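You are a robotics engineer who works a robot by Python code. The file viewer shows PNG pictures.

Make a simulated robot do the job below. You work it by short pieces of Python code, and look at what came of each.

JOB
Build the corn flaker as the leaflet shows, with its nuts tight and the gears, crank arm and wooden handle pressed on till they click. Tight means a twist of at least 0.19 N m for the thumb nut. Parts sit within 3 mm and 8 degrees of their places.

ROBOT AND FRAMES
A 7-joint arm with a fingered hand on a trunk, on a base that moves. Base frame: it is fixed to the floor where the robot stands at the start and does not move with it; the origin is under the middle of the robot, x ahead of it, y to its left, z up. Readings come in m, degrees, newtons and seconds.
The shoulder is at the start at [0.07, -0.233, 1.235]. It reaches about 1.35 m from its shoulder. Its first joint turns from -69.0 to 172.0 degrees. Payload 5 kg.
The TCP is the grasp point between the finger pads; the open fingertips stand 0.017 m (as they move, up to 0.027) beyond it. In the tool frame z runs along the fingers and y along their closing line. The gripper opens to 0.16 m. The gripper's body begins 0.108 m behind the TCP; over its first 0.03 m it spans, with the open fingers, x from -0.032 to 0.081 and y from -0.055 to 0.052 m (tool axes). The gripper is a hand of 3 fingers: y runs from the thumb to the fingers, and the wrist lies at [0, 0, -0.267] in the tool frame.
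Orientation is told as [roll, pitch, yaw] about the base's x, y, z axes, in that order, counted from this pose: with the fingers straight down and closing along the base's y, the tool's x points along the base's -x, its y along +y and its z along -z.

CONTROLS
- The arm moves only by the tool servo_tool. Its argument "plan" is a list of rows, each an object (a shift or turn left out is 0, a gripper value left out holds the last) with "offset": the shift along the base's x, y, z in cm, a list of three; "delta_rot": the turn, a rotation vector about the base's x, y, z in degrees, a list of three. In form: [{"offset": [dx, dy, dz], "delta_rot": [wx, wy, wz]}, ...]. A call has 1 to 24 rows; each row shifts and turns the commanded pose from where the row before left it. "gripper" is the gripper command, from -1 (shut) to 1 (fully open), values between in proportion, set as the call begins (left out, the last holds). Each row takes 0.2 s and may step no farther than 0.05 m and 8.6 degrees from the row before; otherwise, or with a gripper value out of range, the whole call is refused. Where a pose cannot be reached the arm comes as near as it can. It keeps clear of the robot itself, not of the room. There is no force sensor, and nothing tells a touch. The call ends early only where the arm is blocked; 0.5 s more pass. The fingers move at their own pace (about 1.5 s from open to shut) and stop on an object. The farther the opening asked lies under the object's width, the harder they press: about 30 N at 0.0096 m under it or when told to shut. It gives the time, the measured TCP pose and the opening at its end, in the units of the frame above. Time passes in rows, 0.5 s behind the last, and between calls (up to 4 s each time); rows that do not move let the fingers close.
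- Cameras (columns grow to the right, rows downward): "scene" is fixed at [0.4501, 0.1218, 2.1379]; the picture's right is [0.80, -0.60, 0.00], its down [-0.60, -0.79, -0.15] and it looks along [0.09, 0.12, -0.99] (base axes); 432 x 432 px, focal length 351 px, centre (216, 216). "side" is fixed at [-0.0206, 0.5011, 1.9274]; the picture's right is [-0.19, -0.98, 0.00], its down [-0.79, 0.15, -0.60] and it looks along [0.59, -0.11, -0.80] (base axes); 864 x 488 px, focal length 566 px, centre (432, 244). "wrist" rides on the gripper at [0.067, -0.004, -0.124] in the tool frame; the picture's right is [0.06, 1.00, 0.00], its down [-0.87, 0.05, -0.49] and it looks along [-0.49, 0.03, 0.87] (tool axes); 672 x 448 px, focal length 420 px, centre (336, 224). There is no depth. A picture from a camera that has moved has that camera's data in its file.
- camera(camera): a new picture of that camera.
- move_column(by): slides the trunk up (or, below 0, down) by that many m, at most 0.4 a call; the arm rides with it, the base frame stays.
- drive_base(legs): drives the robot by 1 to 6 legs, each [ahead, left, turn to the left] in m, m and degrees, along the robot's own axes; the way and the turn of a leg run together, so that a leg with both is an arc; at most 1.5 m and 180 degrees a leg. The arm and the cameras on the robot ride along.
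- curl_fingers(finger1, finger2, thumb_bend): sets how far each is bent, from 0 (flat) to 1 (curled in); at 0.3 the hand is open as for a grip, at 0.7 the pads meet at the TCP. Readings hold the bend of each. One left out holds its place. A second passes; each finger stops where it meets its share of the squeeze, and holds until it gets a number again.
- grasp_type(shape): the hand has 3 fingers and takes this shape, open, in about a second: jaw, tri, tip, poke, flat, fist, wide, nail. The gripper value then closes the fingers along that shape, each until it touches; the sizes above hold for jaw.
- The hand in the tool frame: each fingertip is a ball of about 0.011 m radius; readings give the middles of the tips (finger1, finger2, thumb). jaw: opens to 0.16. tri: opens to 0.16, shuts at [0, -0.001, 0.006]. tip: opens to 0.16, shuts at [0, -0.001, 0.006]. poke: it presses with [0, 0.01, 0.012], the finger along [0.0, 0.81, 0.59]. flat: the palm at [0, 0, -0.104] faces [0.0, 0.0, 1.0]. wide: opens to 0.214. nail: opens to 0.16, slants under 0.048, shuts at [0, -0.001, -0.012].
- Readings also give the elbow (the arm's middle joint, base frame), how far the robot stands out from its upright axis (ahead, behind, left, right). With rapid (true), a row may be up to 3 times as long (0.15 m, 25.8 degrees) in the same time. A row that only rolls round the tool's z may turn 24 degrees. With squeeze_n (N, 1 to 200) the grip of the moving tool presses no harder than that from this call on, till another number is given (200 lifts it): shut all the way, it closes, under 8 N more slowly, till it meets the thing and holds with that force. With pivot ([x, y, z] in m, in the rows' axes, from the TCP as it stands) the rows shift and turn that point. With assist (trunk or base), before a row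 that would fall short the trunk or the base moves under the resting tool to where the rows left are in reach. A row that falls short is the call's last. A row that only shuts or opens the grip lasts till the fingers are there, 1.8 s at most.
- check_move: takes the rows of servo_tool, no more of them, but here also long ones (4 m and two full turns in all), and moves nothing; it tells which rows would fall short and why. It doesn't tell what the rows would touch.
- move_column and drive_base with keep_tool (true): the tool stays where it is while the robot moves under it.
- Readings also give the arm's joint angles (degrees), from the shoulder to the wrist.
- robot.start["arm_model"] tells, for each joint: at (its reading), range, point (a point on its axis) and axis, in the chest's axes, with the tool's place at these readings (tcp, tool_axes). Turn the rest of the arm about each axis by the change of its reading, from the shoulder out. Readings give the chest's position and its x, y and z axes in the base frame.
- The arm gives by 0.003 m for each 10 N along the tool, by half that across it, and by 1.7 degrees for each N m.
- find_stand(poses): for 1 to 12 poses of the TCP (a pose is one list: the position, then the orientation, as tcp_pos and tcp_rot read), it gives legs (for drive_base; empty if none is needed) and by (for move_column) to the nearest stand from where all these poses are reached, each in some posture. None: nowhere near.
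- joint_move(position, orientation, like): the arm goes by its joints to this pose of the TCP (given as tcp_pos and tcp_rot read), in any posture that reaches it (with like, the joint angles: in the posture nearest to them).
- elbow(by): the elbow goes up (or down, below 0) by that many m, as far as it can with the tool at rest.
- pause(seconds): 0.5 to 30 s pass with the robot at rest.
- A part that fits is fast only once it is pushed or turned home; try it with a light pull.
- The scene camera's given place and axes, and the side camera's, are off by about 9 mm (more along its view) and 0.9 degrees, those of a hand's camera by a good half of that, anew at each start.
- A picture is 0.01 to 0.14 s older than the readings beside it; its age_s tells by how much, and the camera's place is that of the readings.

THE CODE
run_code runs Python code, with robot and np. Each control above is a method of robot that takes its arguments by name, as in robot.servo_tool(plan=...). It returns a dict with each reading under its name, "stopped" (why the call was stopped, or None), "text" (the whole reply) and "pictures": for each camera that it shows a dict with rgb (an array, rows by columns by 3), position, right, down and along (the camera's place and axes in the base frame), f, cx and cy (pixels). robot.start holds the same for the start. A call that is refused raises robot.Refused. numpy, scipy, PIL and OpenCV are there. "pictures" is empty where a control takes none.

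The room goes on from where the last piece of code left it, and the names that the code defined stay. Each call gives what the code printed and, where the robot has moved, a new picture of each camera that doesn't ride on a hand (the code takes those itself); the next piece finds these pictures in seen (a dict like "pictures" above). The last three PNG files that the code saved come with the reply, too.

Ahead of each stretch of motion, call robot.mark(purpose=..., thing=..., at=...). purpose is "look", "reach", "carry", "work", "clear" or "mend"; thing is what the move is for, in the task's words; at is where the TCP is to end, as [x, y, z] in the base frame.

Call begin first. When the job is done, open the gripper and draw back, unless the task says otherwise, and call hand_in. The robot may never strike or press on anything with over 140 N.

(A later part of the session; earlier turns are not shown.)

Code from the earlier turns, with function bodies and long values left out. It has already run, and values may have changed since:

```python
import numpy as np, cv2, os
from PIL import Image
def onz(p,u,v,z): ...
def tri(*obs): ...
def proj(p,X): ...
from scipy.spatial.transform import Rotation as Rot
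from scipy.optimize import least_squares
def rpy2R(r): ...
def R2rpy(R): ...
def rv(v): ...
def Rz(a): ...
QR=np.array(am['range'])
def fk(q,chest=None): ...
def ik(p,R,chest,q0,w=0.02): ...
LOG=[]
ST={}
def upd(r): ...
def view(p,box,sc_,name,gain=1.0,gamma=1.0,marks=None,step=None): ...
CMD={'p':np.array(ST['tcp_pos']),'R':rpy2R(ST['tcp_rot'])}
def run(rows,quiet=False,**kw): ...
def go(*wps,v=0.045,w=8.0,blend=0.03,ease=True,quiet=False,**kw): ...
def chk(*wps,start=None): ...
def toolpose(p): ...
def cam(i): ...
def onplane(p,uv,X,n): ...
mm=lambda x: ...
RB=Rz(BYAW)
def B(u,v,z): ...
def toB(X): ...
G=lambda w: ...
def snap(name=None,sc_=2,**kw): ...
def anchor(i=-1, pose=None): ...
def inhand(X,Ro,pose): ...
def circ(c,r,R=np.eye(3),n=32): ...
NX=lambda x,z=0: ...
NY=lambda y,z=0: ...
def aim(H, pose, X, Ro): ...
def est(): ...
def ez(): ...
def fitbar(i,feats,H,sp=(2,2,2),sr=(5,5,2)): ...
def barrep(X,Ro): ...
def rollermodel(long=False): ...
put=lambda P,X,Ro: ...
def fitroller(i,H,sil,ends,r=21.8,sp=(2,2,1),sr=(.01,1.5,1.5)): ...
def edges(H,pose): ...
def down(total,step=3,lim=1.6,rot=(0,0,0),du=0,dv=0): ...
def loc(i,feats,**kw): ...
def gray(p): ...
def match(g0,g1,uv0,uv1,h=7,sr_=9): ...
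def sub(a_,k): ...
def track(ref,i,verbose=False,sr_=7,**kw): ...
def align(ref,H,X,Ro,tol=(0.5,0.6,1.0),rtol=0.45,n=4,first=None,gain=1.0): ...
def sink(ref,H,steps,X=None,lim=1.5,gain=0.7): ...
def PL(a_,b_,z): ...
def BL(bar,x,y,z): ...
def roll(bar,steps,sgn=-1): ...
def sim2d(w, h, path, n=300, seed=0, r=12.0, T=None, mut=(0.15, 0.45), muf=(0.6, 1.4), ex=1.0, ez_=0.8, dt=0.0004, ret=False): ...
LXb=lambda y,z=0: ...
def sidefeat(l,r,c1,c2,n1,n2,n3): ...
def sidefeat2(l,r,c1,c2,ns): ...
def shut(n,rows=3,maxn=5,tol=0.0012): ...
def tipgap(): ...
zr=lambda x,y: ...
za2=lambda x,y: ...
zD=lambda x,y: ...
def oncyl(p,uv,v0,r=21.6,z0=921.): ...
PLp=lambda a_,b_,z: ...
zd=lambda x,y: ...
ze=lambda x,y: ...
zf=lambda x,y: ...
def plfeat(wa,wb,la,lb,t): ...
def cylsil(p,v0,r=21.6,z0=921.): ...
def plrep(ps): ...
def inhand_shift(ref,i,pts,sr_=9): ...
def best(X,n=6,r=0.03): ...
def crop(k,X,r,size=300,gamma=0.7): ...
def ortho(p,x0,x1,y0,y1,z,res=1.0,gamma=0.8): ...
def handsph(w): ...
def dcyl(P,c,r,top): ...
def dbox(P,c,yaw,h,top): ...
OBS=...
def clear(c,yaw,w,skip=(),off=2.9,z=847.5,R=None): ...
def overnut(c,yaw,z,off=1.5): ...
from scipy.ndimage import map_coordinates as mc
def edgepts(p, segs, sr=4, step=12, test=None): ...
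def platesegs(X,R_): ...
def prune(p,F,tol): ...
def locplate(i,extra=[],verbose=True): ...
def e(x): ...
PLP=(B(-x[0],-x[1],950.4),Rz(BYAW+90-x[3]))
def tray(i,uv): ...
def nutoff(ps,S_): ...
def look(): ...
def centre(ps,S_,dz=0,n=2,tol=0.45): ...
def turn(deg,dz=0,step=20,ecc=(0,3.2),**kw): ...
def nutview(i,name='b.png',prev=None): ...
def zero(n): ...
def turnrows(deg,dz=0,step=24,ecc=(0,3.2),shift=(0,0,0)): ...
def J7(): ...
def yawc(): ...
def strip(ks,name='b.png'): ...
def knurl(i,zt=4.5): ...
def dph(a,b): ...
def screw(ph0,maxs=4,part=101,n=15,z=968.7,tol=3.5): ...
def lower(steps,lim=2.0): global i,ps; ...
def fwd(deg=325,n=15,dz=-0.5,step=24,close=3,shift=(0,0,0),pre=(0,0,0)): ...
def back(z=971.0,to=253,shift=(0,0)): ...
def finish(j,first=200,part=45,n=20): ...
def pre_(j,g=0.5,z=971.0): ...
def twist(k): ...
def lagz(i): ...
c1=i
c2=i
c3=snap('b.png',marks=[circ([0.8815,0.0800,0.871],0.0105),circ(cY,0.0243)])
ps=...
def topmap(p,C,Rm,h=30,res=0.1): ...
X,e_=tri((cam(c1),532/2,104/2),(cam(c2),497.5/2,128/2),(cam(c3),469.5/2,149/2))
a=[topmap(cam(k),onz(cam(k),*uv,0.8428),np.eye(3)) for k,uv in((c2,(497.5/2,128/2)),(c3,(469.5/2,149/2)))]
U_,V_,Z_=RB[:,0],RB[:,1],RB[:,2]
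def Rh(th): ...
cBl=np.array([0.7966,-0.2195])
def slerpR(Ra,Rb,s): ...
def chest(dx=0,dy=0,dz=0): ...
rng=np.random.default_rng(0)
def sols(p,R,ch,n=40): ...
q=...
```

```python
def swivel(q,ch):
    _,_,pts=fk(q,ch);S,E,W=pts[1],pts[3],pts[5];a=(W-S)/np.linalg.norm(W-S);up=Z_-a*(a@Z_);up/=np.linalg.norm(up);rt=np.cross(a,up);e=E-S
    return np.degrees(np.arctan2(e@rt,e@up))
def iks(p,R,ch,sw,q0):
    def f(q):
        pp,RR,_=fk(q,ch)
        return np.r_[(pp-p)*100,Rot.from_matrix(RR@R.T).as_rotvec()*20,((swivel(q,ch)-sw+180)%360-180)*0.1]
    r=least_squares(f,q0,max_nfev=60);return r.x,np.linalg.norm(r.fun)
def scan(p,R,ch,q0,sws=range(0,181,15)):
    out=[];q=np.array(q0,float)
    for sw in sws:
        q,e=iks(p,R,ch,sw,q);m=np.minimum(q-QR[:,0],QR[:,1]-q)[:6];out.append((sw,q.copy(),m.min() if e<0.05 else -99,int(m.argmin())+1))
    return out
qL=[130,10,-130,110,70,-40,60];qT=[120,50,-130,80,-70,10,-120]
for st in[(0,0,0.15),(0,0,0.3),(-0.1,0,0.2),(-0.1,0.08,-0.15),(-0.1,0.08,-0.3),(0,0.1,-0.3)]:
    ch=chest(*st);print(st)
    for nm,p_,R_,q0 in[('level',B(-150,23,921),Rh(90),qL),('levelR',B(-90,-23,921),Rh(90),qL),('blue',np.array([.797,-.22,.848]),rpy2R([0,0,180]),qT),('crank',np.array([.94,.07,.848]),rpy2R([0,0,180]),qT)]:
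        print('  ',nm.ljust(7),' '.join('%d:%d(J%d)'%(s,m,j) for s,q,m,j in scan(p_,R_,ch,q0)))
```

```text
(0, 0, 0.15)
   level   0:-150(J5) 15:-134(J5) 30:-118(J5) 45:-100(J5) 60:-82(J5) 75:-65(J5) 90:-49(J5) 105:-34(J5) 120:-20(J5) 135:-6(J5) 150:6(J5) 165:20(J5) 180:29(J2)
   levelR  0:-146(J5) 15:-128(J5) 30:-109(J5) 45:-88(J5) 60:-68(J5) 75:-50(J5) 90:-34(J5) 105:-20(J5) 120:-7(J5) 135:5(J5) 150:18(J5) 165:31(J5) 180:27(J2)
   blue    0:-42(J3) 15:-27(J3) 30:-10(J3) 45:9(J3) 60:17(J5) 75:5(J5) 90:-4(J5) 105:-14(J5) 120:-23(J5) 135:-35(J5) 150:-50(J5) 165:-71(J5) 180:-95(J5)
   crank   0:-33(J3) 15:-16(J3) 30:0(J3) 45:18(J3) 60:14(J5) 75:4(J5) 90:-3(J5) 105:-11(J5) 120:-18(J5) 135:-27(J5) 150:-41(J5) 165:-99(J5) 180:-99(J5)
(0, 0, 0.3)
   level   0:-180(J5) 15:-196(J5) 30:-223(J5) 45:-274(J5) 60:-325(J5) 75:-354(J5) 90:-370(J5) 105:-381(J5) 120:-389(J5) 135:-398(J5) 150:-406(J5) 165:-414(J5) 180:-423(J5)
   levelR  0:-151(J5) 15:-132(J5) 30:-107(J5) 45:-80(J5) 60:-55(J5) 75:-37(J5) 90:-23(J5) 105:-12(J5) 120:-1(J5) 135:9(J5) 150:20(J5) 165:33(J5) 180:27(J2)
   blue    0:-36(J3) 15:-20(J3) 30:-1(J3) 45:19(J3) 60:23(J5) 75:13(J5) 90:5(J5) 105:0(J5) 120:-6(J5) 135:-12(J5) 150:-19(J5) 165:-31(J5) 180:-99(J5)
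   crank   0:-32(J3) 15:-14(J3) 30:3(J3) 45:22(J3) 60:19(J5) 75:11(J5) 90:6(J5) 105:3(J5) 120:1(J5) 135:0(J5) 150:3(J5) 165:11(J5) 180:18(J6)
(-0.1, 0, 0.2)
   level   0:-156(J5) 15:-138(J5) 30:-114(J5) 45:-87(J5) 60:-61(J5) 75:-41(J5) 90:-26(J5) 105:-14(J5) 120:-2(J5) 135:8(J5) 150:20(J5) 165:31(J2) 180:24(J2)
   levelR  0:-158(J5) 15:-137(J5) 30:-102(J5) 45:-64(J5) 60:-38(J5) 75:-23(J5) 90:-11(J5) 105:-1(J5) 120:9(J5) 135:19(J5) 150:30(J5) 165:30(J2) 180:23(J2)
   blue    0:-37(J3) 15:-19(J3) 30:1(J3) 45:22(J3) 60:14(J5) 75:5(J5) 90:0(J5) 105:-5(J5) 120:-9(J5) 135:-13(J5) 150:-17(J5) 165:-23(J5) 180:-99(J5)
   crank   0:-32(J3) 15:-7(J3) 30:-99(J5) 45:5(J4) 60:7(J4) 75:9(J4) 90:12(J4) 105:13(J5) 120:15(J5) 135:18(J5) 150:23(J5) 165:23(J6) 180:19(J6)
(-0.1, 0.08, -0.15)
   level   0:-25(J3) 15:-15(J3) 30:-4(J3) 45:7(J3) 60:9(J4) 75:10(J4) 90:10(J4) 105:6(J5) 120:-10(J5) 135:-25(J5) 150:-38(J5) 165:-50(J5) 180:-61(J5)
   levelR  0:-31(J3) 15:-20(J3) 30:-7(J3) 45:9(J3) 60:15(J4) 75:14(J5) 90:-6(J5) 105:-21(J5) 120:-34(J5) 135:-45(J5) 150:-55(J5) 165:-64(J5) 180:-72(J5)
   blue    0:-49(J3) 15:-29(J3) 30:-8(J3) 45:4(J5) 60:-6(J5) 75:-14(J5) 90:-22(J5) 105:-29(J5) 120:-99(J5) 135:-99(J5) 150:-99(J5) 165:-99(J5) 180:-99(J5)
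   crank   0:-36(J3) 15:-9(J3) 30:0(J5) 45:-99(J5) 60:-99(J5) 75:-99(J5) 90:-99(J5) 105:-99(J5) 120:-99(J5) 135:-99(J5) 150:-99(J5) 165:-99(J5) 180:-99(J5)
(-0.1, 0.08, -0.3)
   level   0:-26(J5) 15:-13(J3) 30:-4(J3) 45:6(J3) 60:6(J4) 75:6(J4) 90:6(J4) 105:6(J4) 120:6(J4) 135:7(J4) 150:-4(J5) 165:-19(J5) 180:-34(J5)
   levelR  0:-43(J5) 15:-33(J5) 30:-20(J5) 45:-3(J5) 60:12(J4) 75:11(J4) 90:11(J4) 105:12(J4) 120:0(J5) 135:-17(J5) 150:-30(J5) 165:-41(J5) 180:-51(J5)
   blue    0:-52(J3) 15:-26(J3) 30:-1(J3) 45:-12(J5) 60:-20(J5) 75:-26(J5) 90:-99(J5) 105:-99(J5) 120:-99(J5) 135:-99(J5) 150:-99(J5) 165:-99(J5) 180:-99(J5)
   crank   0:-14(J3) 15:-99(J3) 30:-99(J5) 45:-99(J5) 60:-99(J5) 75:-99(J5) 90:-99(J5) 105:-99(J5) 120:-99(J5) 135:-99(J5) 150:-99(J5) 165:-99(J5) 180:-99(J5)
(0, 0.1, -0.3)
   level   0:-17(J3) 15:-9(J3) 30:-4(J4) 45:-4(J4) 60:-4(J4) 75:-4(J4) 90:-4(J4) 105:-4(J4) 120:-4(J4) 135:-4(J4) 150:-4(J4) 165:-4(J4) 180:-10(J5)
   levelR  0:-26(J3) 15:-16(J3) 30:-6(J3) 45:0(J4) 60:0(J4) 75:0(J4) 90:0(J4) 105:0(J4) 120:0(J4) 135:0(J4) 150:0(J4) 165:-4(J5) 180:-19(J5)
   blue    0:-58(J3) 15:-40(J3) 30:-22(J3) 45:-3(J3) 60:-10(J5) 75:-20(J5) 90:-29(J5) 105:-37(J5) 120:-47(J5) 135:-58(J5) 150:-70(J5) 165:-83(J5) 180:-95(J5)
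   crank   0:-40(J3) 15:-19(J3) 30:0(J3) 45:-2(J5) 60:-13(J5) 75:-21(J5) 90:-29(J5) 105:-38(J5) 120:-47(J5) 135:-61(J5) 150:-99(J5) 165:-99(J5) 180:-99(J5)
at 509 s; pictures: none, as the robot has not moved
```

```python
anchor(pose=ps);p0=CMD['p'].copy()
OBS.pop('nutC',None);print([(y,clear(cBl*1000,y,60,skip=('blue',),off=1.7)) for y in(-15,0,15)])
wps=[(np.array([p0[0],p0[1],1.012]),-22),(np.array([0.80,0.35,1.02]),-16),(np.array([0.80,-0.12,0.99]),-3),(overnut(cBl,0,940,1.7),0),(overnut(cBl,0,885,1.7),0)]
chk(*wps)
robot.mark(purpose='reach',thing='blue gear',at=overnut(cBl,0,847,1.7).tolist())
go(*wps,gripper=G(0.060),squeeze_n=200)
i=snap('a.png',marks=[circ([cBl[0],cBl[1],0.8433],0.0243)]);print(ST['elbow']);g1=i
```

```text
[(-15, (6.607431454091818, 'lid')), (0, (6.7130427554469865, 'lid')), (15, (6.976082925426473, 'lid'))]
every row is in reach
fingertips at the last pose, as now bent (base frame): [[0.782, -0.191, 0.877], [0.812, -0.191, 0.878], [0.797, -0.254, 0.879]]
t 514.0 tcp [ 0.798  -0.2217  0.8832] [0.4, -0.1, -0.1] err mm [ 1.4 -0.5 -1.8] deg [ 0.4 -0.1 -0.1] w 0.0596 q [116.8, 54.8, -132.2, 86.6, -70.7, 16.0, 29.2]
snap 237 pose [ 798.2 -221.9  883.9] [ 0.36 -0.1  -0.12] vs cmd [ 1.6 -0.7 -1.1] [ 0.36 -0.1  -0.12]
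[0.3903, -0.3221, 1.3704]
at 514 s; pictures: scene, side, a.png
```

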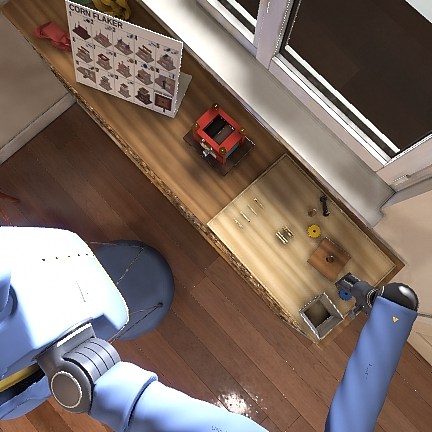

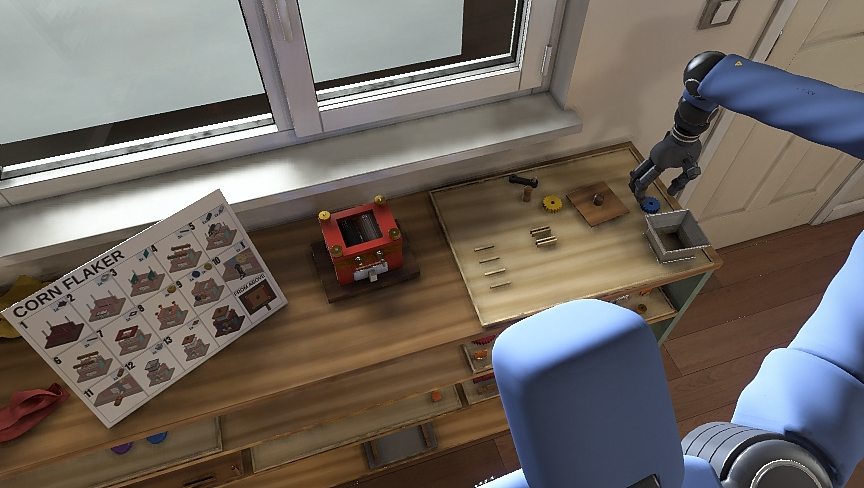

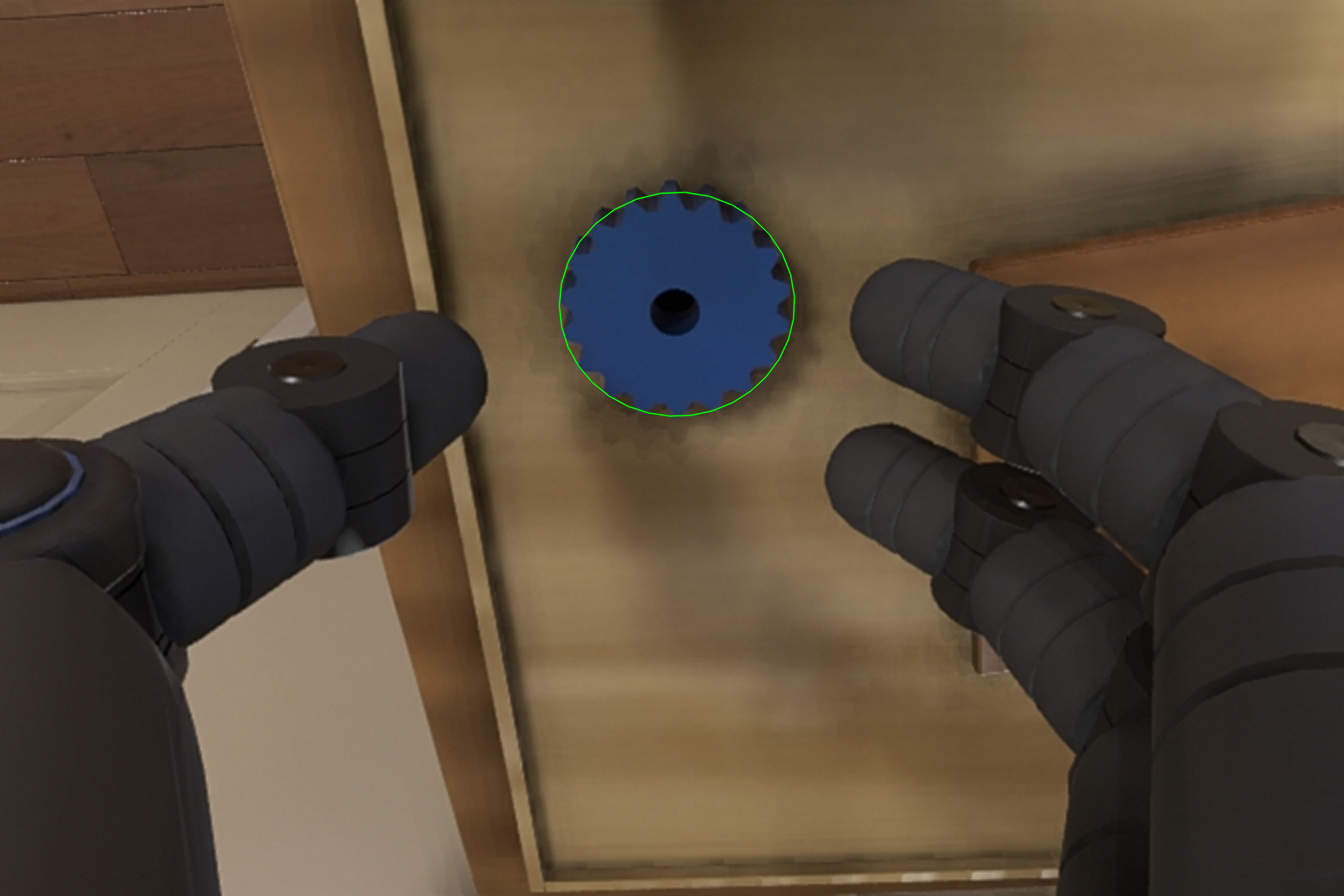

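```python
anchor(i);p=cam(i)
cBl=onz(p,675.5/2,311.5/2,0.8430)[:2];print(cBl,onz(p,444/2,310/2,0.833))
go((overnut(cBl,0,846.3,1.7),0),v=0.012,gripper=G(0.055))
g2=snap('a.png',marks=[circ([cBl[0],cBl[1],0.843],0.0243)]);print(ST['fingertips'])
m=topmap(cam(g1),np.r_[cBl,0.843],np.eye(3))
for r in(48,213,243): cv2.circle(m,(300,300),r,(0,255,0),1)
Image.fromarray(m).save('b.png')
```

```text
[ 0.7966 -0.2198] [ 0.803  -0.2702  0.833 ]
t 515.3 tcp [ 0.7966 -0.2219  0.8466] [0.2, 0.2, -0.1] err mm [-0.  -0.4  0.3] deg [ 0.2  0.2 -0.1] w 0.0559 q [111.8, 55.6, -128.4, 85.9, -70.8, 13.3, 28.7]
snap 238 pose [ 796.7 -222.3  847.3] [ 0.17  0.18 -0.12] vs cmd [ 0.  -0.8  1. ] [ 0.17  0.18 -0.12]
[[0.0152, 0.0382, 0.0057], [-0.0147, 0.038, 0.0065], [0.0004, -0.0388, 0.0043]]
at 515 s; pictures: scene, side, a.png, b.png
```

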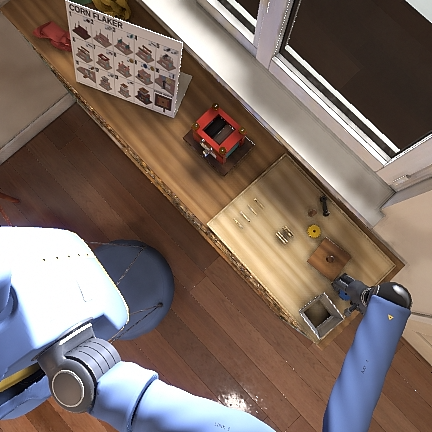

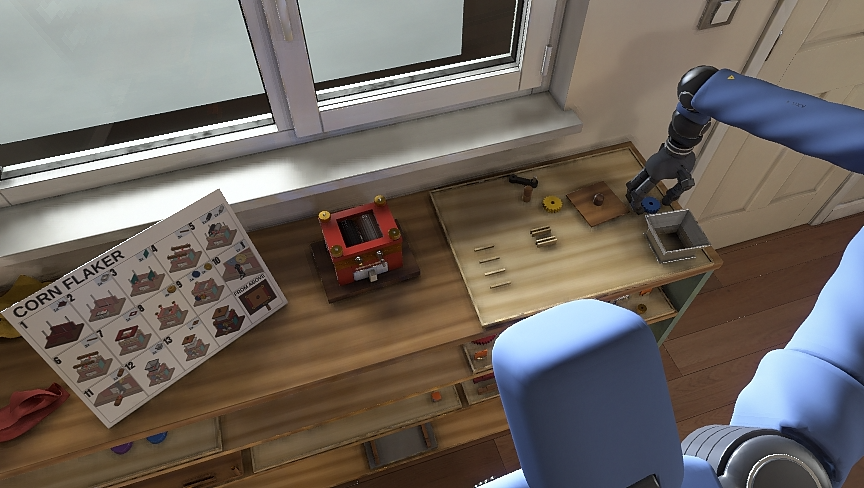

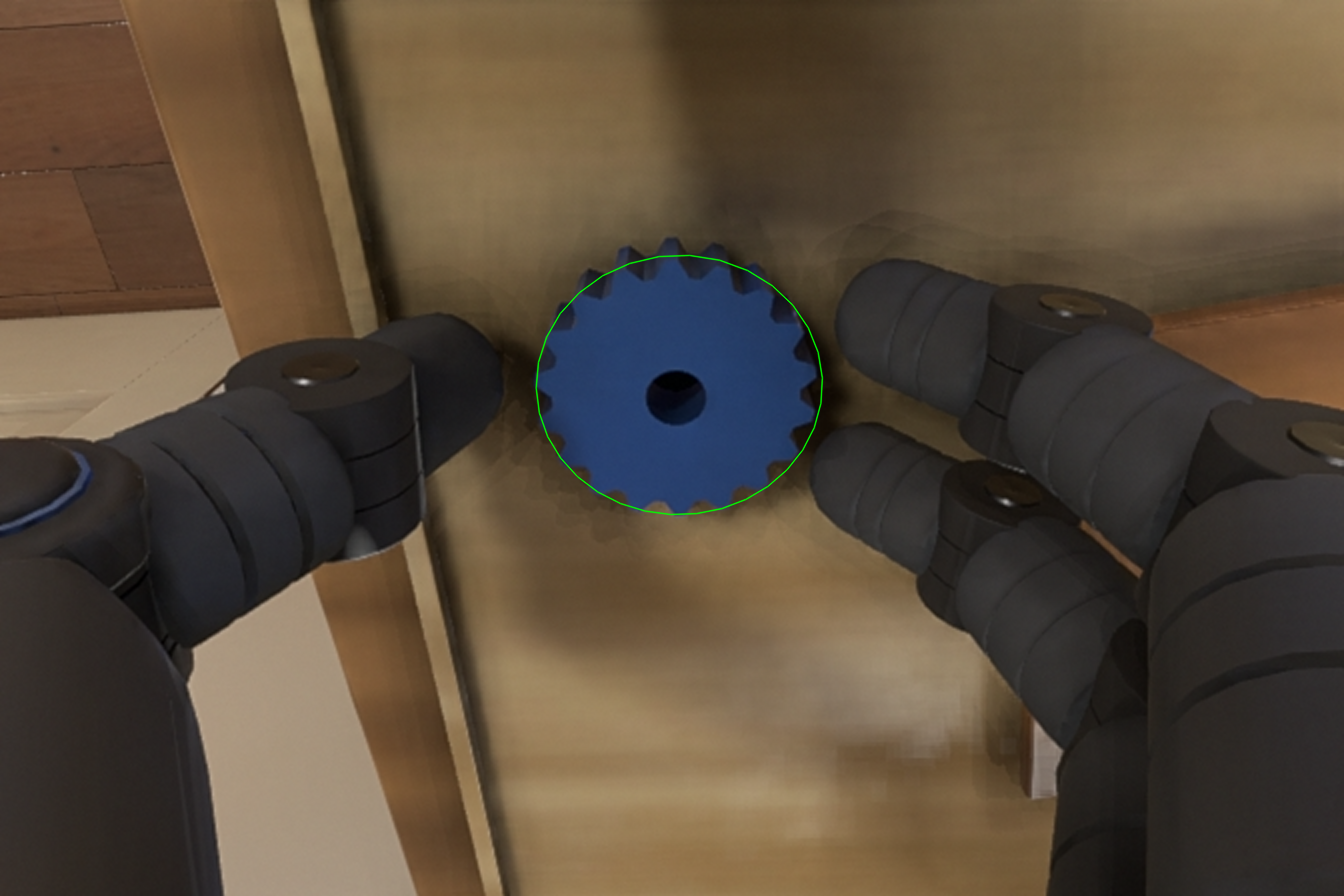

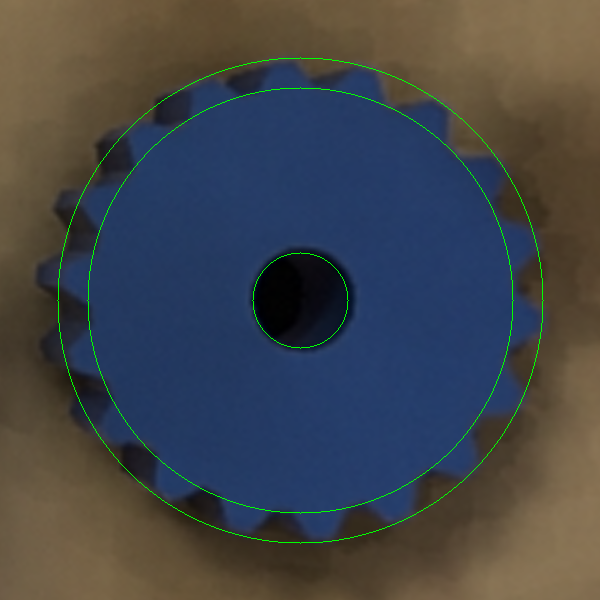

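```python
run([{'offset':[0,0,-0.1]}]+zero(2),gripper=-1,squeeze_n=22)
g3=snap();print(ST['fingertips'],tipgap())
robot.mark(purpose='carry',thing='blue gear',at=B(-82,23,921).tolist())
go((CMD['p']+[0,0,0.014],0),v=0.008,ease=False)
g4=snap('a.png');print(ST['fingertips'],tipgap())
Image.fromarray(np.hstack([view(cam(k),(240,100,440,280),4,None,gamma=0.6) for k in (g3,g4)])).save('b.png')
```

```text
t 516.4 tcp [ 0.7966 -0.2201  0.8483] [0.2, 0.2, -0.1] err mm [-0.   1.4  3. ] deg [ 0.2  0.2 -0.1] w 0.0351 q [111.8, 55.6, -128.4, 85.9, -70.8, 13.3, 28.7]
snap 239 pose [ 796.3 -220.7  848.1] [ 0.19  0.21 -0.12] vs cmd [-0.4  0.8  2.8] [ 0.19  0.21 -0.12]
[[0.0153, 0.0293, 0.0071], [-0.015, 0.0293, 0.0068], [-0.0007, -0.0315, 0.0051]] 0.0608
t 517.3 tcp [ 0.7964 -0.2208  0.8601] [0.1, 0.2, -0.1] err mm [-0.2  0.7  0.8] deg [ 0.1  0.2 -0.1] w 0.0352 q [112.6, 55.7, -128.0, 86.1, -72.0, 13.5, 28.6]
snap 240 pose [ 796.  -221.3  860.2] [ 0.02  0.15 -0.1 ] vs cmd [-0.6  0.2  0.9] [ 0.02  0.15 -0.1 ]
[[0.0147, 0.0275, 0.0058], [-0.0147, 0.0277, 0.0052], [0.0004, -0.0279, 0.0043]] 0.0555
at 517 s; pictures: scene, side, a.png, b.png
```

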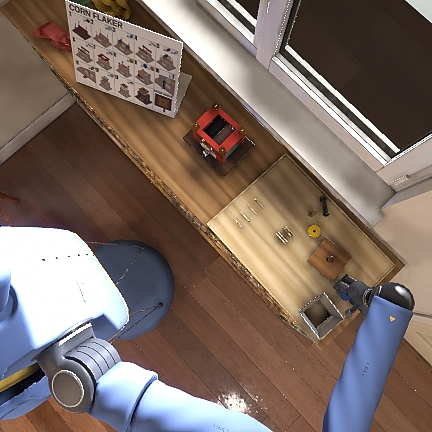

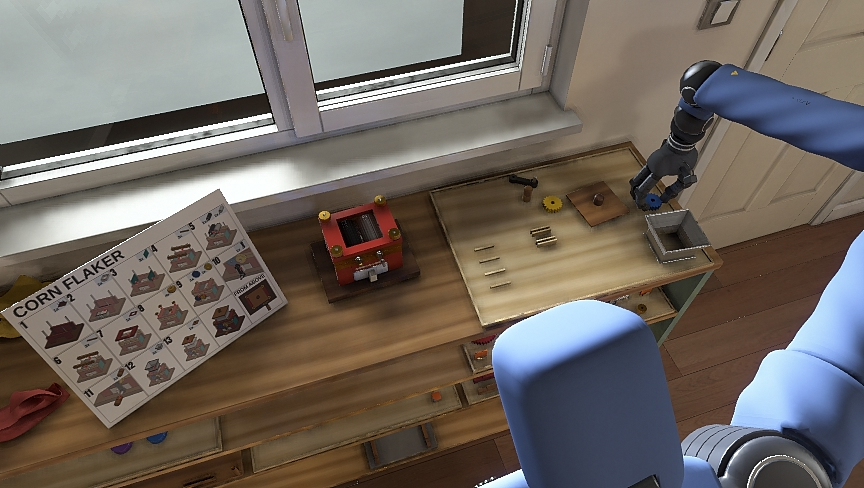

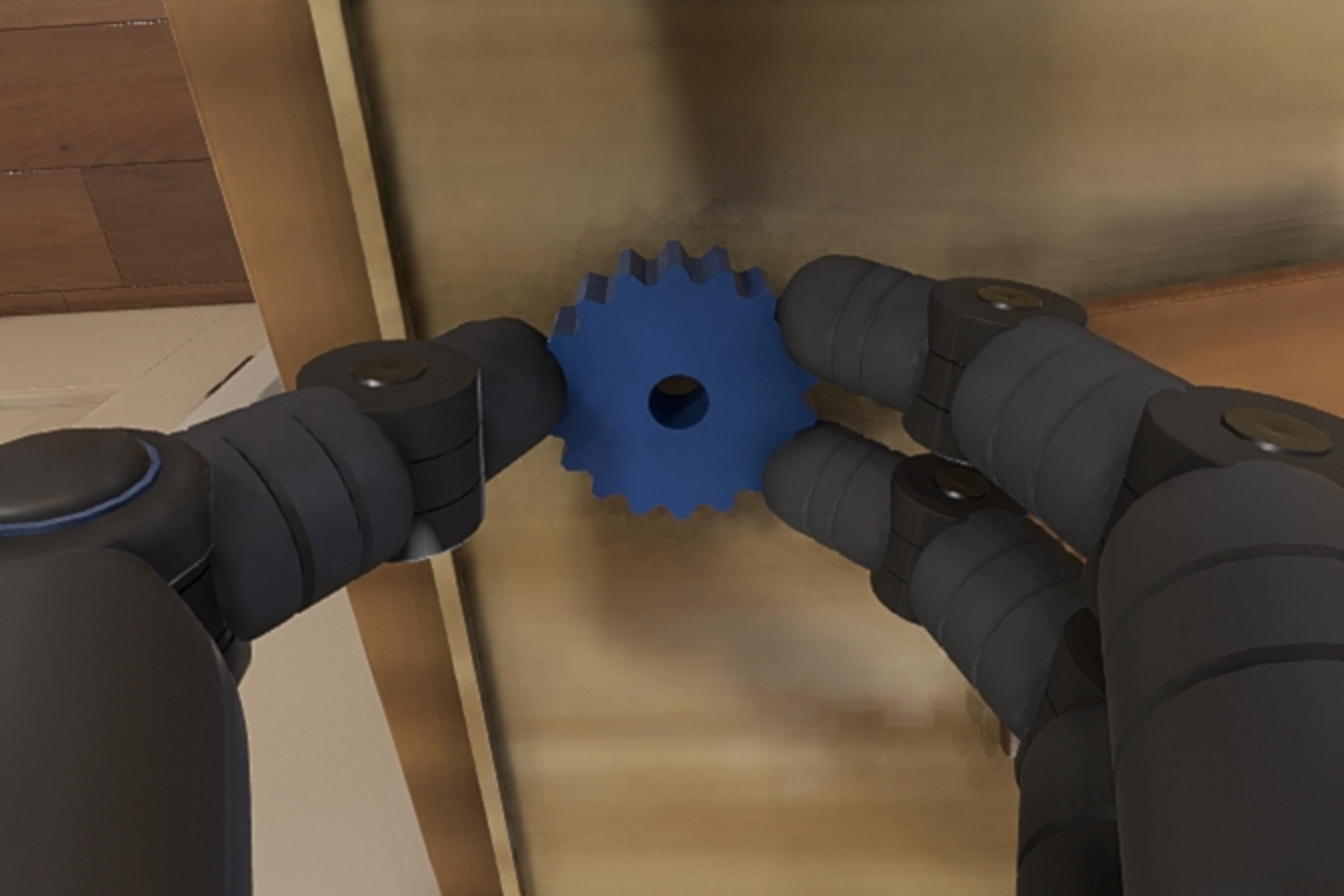

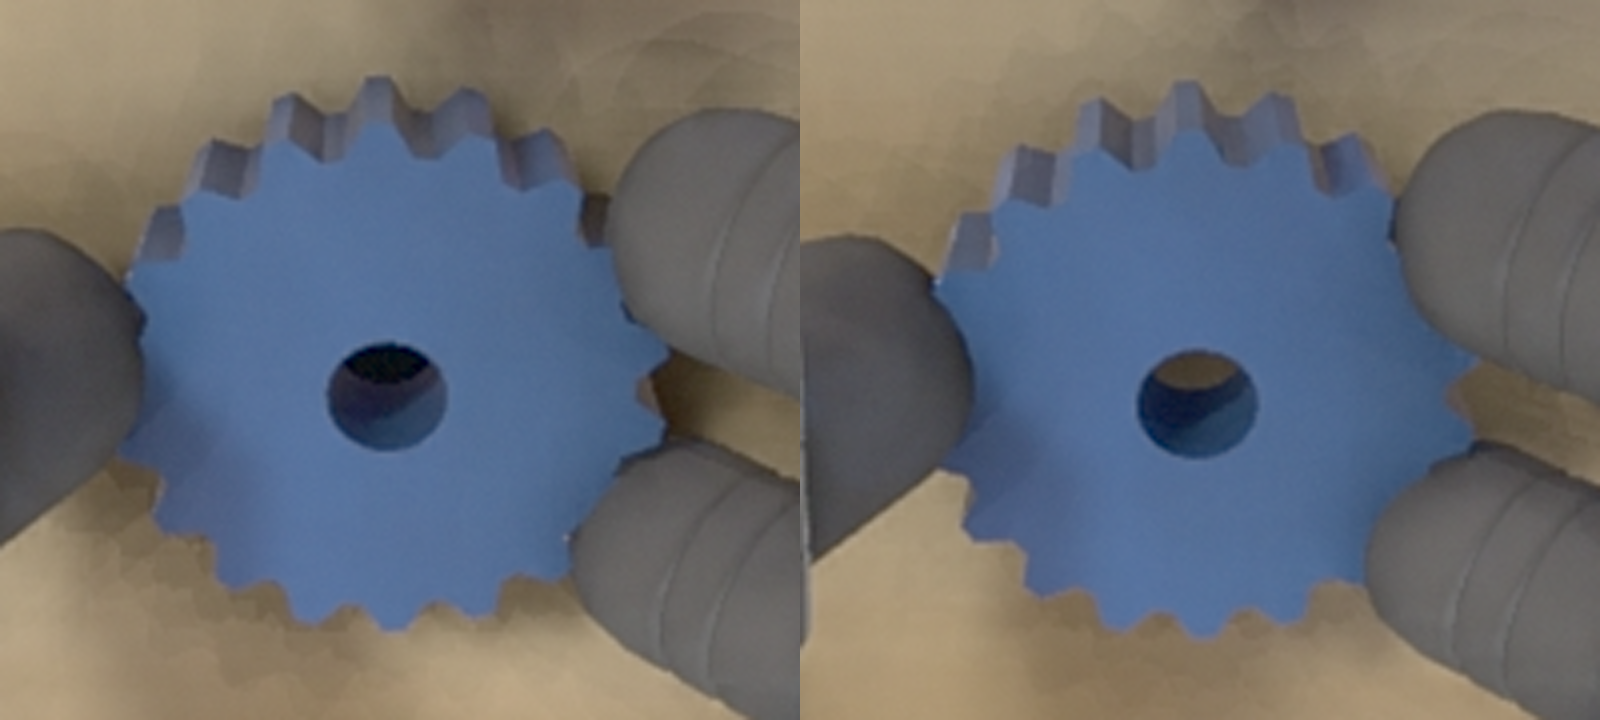

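```python
def efind(p,P,T,sr=3,minG=6,lg=True):
    # P: 3D points, T: tangents; returns index, found uv, normal
    img=p['rgb'].astype(np.float32)
    if lg: img=60*np.log(img+12)
    uv=proj(p,P);t=proj(p,P+T*1e-4)-uv;t/=np.linalg.norm(t,axis=1,keepdims=True)+1e-9;n=np.c_[-t[:,1],t[:,0]]
    ks=np.arange(-sr-1,sr+1.01,0.25);out=[]
    for k in range(len(P)):
        if min(uv[k,0],uv[k,1],p['rgb'].shape[1]-uv[k,0],p['rgb'].shape[0]-uv[k,1])<sr+3: continue
        prof=np.mean([np.stack([mc(img[...,c],[uv[k,1]-.5+ks*n[k,1]+j*t[k,1],uv[k,0]-.5+ks*n[k,0]+j*t[k,0]],order=1) for c in range(3)],1) for j in(-0.8,0,0.8)],0)
        g=np.linalg.norm(prof[6:]-prof[:-6],axis=1);kk=ks[3:-3];gw=g*np.exp(-0.5*(kk/(sr*1.2))**2)
        m=gw.argmax()
        if m in(0,len(g)-1) or g[m]<minG: continue
        a,b=max(0,m-3),min(len(g),m+4);w=np.clip(g[a:b]-0.6*g[m],0,None);out.append((k,uv[k]+n[k]*(w@kk[a:b])/w.sum(),n[k]))
    return np.array([o[0] for o in out],int),np.array([o[1] for o in out]),np.array([o[2] for o in out])
def efit(p,model,X0,R0_,prior=(3,3,3,3,3,10),par0=(),parsd=(),srs=(4,2.5,1.5),verbose=True,minG=6):
    # model(par)->(P,T) in mm, object axes
    x=np.zeros(6+len(par0));sd=np.r_[prior,parsd]
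    def W(x):
        P,T=model(*(np.array(par0)+x[6:]));Ro=R0_@rv(x[3:6]);Xo=X0+R0_@x[:3]/1000;return Xo+P@Ro.T/1000,T@Ro.T,Xo,Ro
    for sr in srs:
        P,T,_,_=W(x);k,uv,n=efind(p,P,T,sr,minG)
        e=lambda x:((proj(p,W(x)[0][k])-uv)*n).sum(1)
        x=least_squares(lambda x:np.r_[e(x)/0.35,x/sd*1.5],x,loss='cauchy',f_scale=1.5).x
    P,T,Xo,Ro=W(x);r=e(x)
    if verbose: print('efit corr',np.round(x[:6],2),'par',np.round(np.array(par0)+x[6:],2),'n',len(r),'in',int((np.abs(r)<0.5).sum()),'med',round(float(np.median(np.abs(r))),2))
    return Xo,Ro,P,np.array(par0)+x[6:]
def arc(r,z,a0,a1,n,c=(0,0)):
    t=np.radians(np.linspace(a0,a1,n));return np.c_[c[0]+r*np.cos(t),c[1]+r*np.sin(t),np.full(n,z)],np.c_[-np.sin(t),np.cos(t),0*t]
def seg(a,b,n,m=0.1):
    a,b=np.array(a,float),np.array(b,float);s=np.linspace(m,1-m,n)[:,None];return a+(b-a)*s,np.tile((b-a)/np.linalg.norm(b-a),(n,1))
def cat(L): return np.vstack([l[0] for l in L]),np.vstack([l[1] for l in L])
def gearmodel(ph0=0,held=True,bottom=True):
    def m(rt=24.4,rr=21.3,wb=2.85,wt=0.8,rh=5.1,th=14.0):
        L=[arc(rh,0,0,350,24),arc(rh,th,150,210,6)] if bottom else [arc(rh,0,0,350,24)]
        for k in range(18):
            a=(ph0+20*k+180)%360-180
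            if held and (45<a<135 or -118<a<-62): continue
            Q=Rz(a)
            for z in([0,th] if abs(a)<45 and bottom else [0]):
                for s in(-1,1):
                    P,T=seg([rr,s*wb,z],[rt,s*wt,z],2,0.3);L.append((P@Q.T,T@Q.T))
                L.append((np.array([[rt,0,z]])@Q.T,np.array([[0,1.,0]])@Q.T));L.append(arc(rr,z,a+10,a+10,1))
        return cat(L)
    return m
Rd=rpy2R([0,0,0]);pt,Rt=toolpose(LOG[g2])
Xg,Rg,P,par=efit(cam(g2),gearmodel(-4,held=False),np.r_[cBl,0.843],Rd,prior=(3,3,0.05,0.05,0.05,5),par0=(24.4,21.3,2.85,0.8,5.1,14),parsd=(.5,.5,.5,.5,.5,1.5))
view(cam(g2),(240,100,440,280),5,'a.png',gamma=0.6,marks=list(P));print(mm(Xg))
GP=par
pt,Rt=toolpose(LOG[g4])
Xg,Rg,P,_=efit(cam(g4),lambda:gearmodel(-4)(*GP),pt+Rt@np.array([0,2,4.5])/1000,Rt,prior=(3,3,3,3,3,5))
view(cam(g4),(240,100,440,280),5,'b.png',gamma=0.6,marks=list(P));H=inhand(Xg,Rg,(pt,Rt));print(mm(H[0]),Rot.from_matrix(H[1]).as_rotvec(degrees=True))
```

```text
efit corr [-0.57 -0.52  0.   -0.01 -0.   -1.46] par [24.05 21.26  2.75  1.1   5.04 13.32] n 168 in 152 med 0.14
[ 797.2 -220.3  843. ]
efit corr [-1.08  0.45 -0.71  1.44  0.18 -1.3 ] par [] n 123 in 109 med 0.17
[-1.1  2.4  3.8] [ 1.4447  0.1799 -1.296 ]
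at 517 s; pictures: a.png, b.png
```

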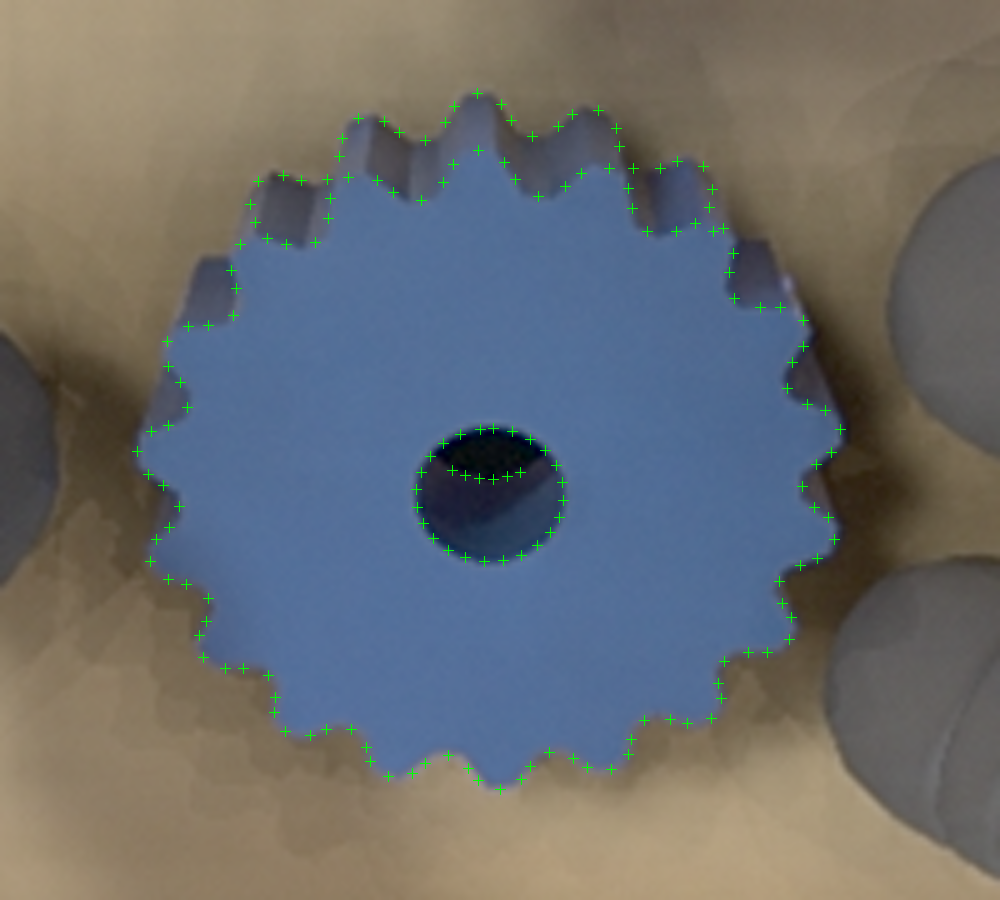

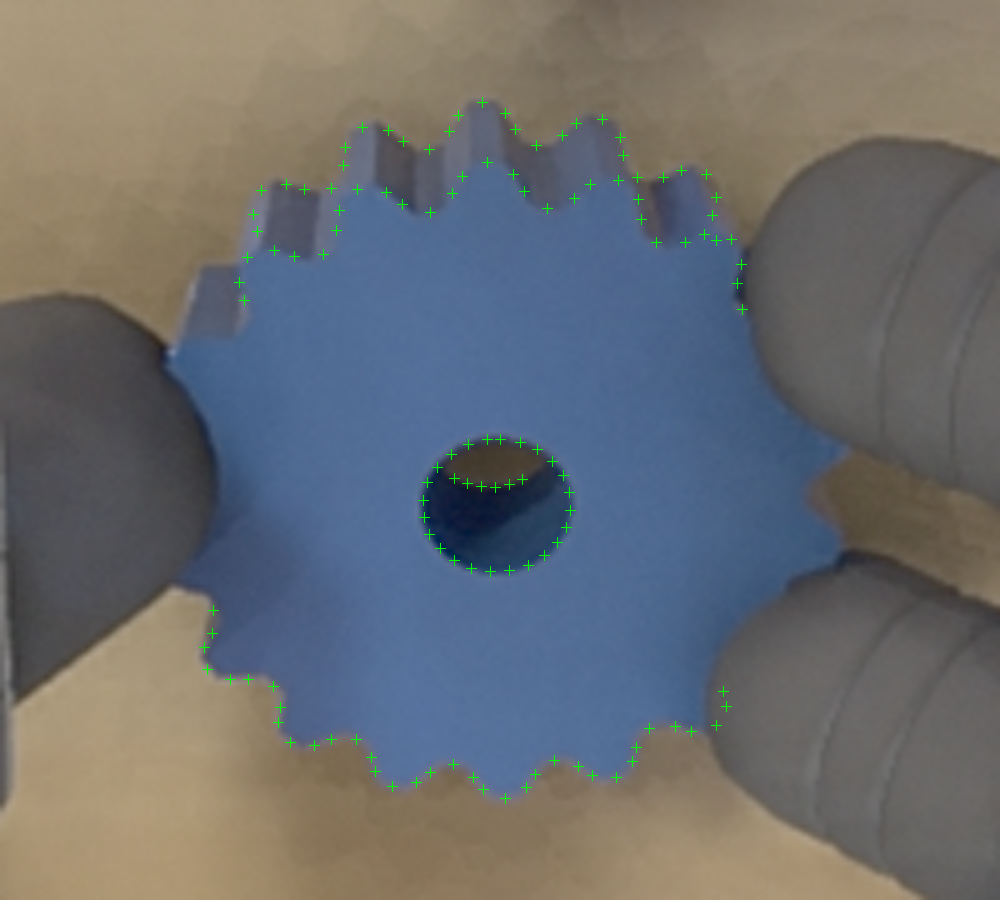

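```python
r=upd(robot.move_column(by=0.28));print(r['stopped'],ST['tcp_pos'],ST['tcp_rot'],ST['joint angles'],ST['trunk travel left (down, up)'],ST['grip_width'])
i=snap();anchor(i)
R0_=CMD['R'].copy();RL=Rh(90)
def path(pts,Ra,Rb): return [(np.array(p_,float),slerpR(Ra,Rb,s)) for p_,s in pts]
for pts in([((0.76,-0.05,1.14),0.25),((0.70,0.15,1.08),0.55),((0.63,0.35,0.99),0.85),(B(-160,23,925),1),(B(-80,23,921),1)],
           [((0.80,-0.1,1.14),0.4),((0.78,0.05,1.10),0.8),((0.68,0.28,1.0),1),(B(-160,23,925),1),(B(-80,23,921),1)]):
    chk(*path(pts,R0_,RL))
```

```text
None [0.7958, -0.2222, 1.1391] [0.1, 0.3, -0.1] [112.2, 55.9, -127.4, 86.3, -72.2, 13.1, 28.6] [-0.905, 0.035] 0.0352
snap 241 pose [ 795.8 -222.3 1139. ] [ 0.07  0.29 -0.12] vs cmd [ -0.8  -0.8 279.7] [ 0.07  0.29 -0.12]
every row is in reach
fingertips at the last pose, as now bent (base frame): [[0.692, 0.536, 0.95], [0.697, 0.507, 0.95], [0.693, 0.521, 0.894]]
every row is in reach
fingertips at the last pose, as now bent (base frame): [[0.692, 0.536, 0.95], [0.697, 0.507, 0.95], [0.693, 0.521, 0.894]]
at 521 s; pictures: scene, side
```

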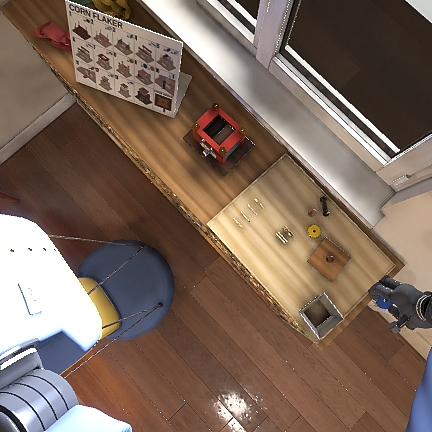

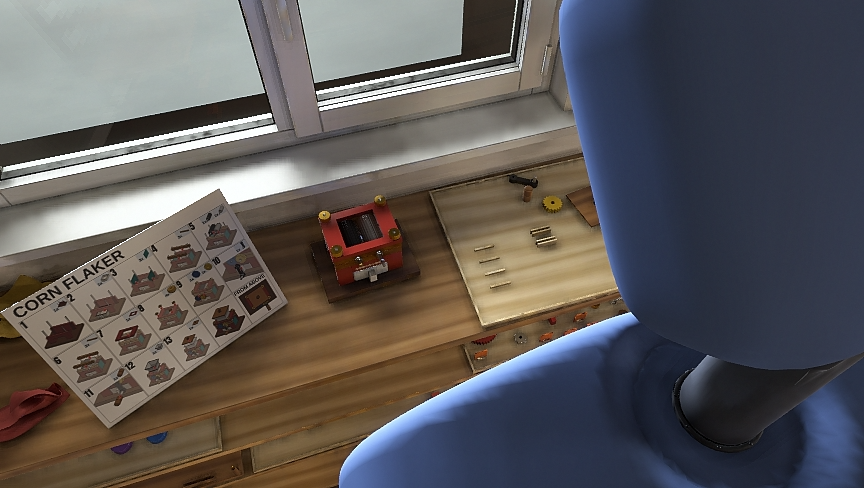

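```python
wps=path([((0.76,-0.05,1.13),0.25),((0.70,0.15,1.07),0.58),((0.635,0.34,0.98),0.9),(B(-150,-50,928),1),(B(-140,-8,921),1)],R0_,RL)
chk(*wps)
go(*wps,blend=0.05)
i=snap('a.png',gamma=0.7,marks=[np.array([s[0],s[1]]) for s in platesegs(*PLP)]+[np.array([B(-63.5,23,921),B(-76,23,921)]),np.array([B(-63.5,-23,921),B(-95.5,-23,921)])]);print(ST['elbow'],ST['fingertips']);f1=i
```

```text
every row is in reach
fingertips at the last pose, as now bent (base frame): [[0.639, 0.495, 0.95], [0.644, 0.466, 0.95], [0.639, 0.48, 0.894]]
t 526.8 tcp [0.6348 0.4829 0.9237] [89.7, 0.0, -80.2] err mm [-0.8  4.4  2.7] deg [-0.05  0.3  -0.34] w 0.0348 q [18.0, 15.6, -88.6, 97.2, 75.9, -16.4, 11.7]
snap 242 pose [634.4 483.4 923.5] [ 89.75  -0.02 -80.23] vs cmd [-1.2  4.9  2.5] [-0.06  0.25 -0.37]
[0.2404, 0.0069, 0.9924] [[0.0154, 0.0266, 0.006], [-0.0147, 0.0277, 0.0052], [0.0004, -0.0279, 0.0043]]
at 527 s; pictures: scene, side, a.png
```

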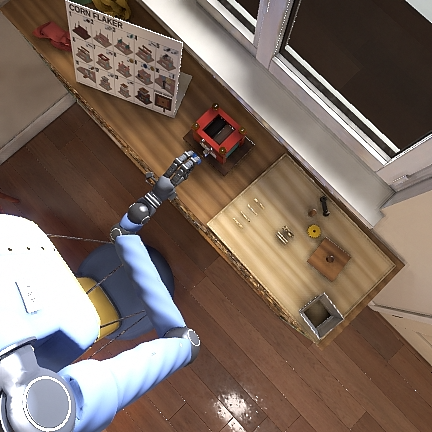

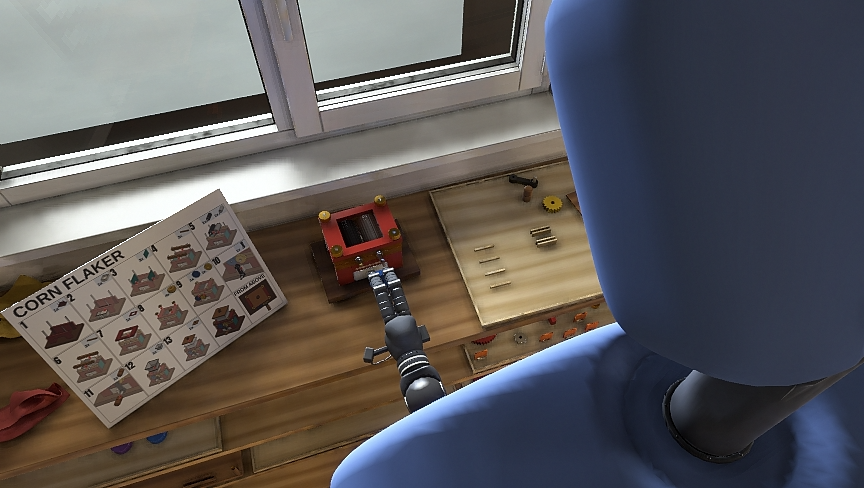

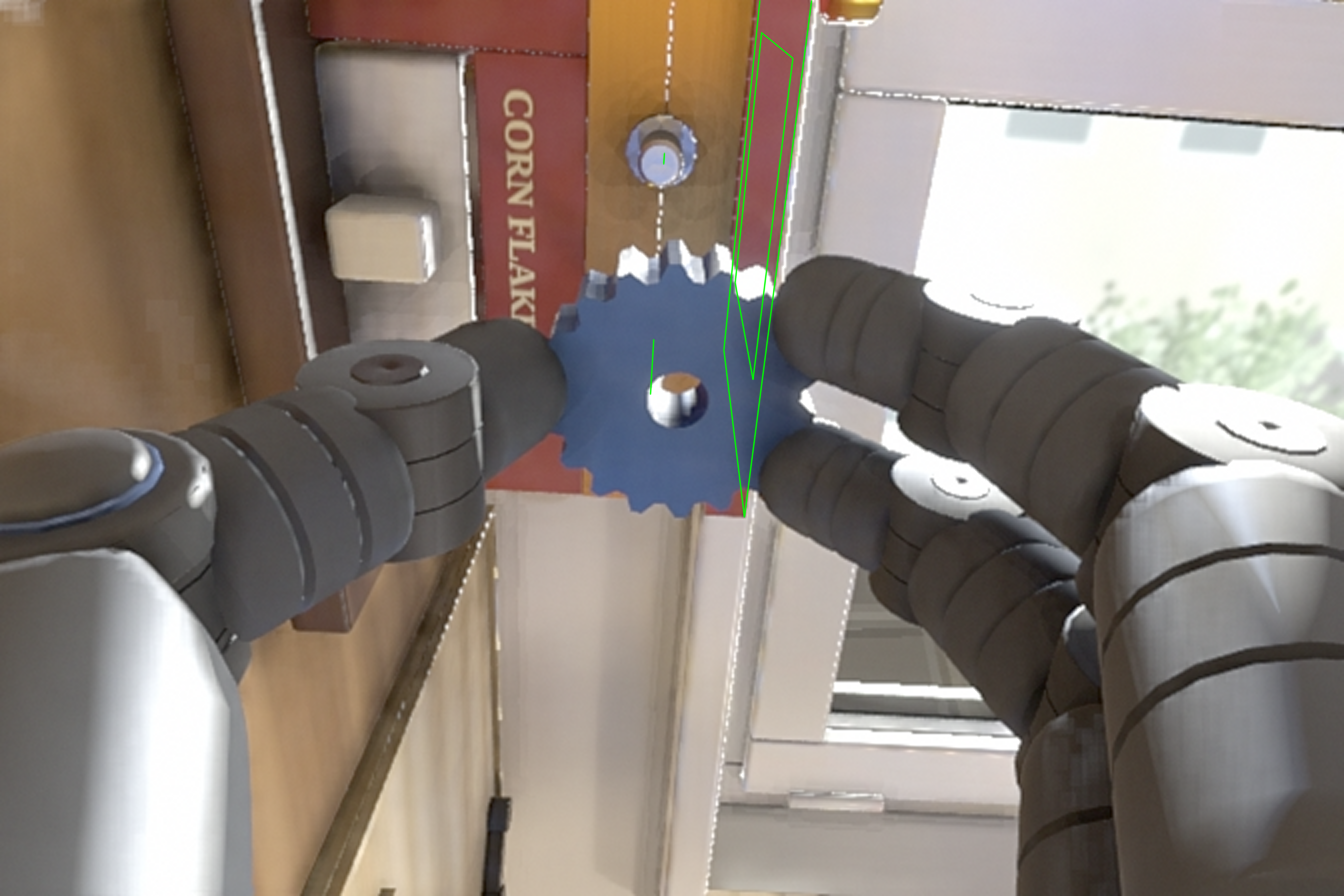

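```python
view(cam(f1),(140,0,460,200),4.5,'a.png',gamma=0.9)
p=cam(f1)
def onU(p,uv,u): return toB(onplane(p,uv,B(u,0,900),U_))
for nm,uv,u in[('wall top',(588/2,30/2),-57.6),('wall top',(585/2,260/2),-57.6),('seam',(672/2,20/2),-57.6),('seam',(659/2,240/2),-57.6),('pl bot',(754/2,20/2),-61.1),('pl bot',(736/2,230/2),-61.1),('pl top',(811/2,30/2),-61.1),('pl top',(786/2,240/2),-61.1),('open',(330/2,39/2),-57.6),('open',(570/2,54/2),-57.6),('wall end',(540/2,492/2),-57.6),('pl end',(725/2,516/2),-61.1),('tip',(661/2,165/2),-76),('collar',(662/2,151/2),-62.4)]:
    print(nm,onU(p,uv,u))
print(PLP,toB(PLP[0]))
```

```text
wall top [-57.6  46.9 902.6]
wall top [-57.6  -5.2 902.6]
seam [-57.6  50.  921. ]
seam [-57.6   1.1 920.9]
pl bot [-61.1  51.4 938.7]
pl bot [-61.1   5.8 939.4]
pl top [-61.1  50.2 951.2]
pl top [-61.1   4.2 951.8]
open [-57.6  41.4 845.3]
open [-57.6  41.8 898.6]
wall end [-57.6 -75.5 890.3]
pl end [-61.1 -78.  944.7]
tip [-76.   22.8 920.4]
collar [-62.4  23.2 920.4]
(array([0.7713, 0.5116, 0.9504]), array([[-0.18  , -0.9837,  0.    ],
       [ 0.9837, -0.18  ,  0.    ],
       [ 0.    ,  0.    ,  1.    ]])) [ -0.6   0.7 950.4]
at 527 s; pictures: a.png
```

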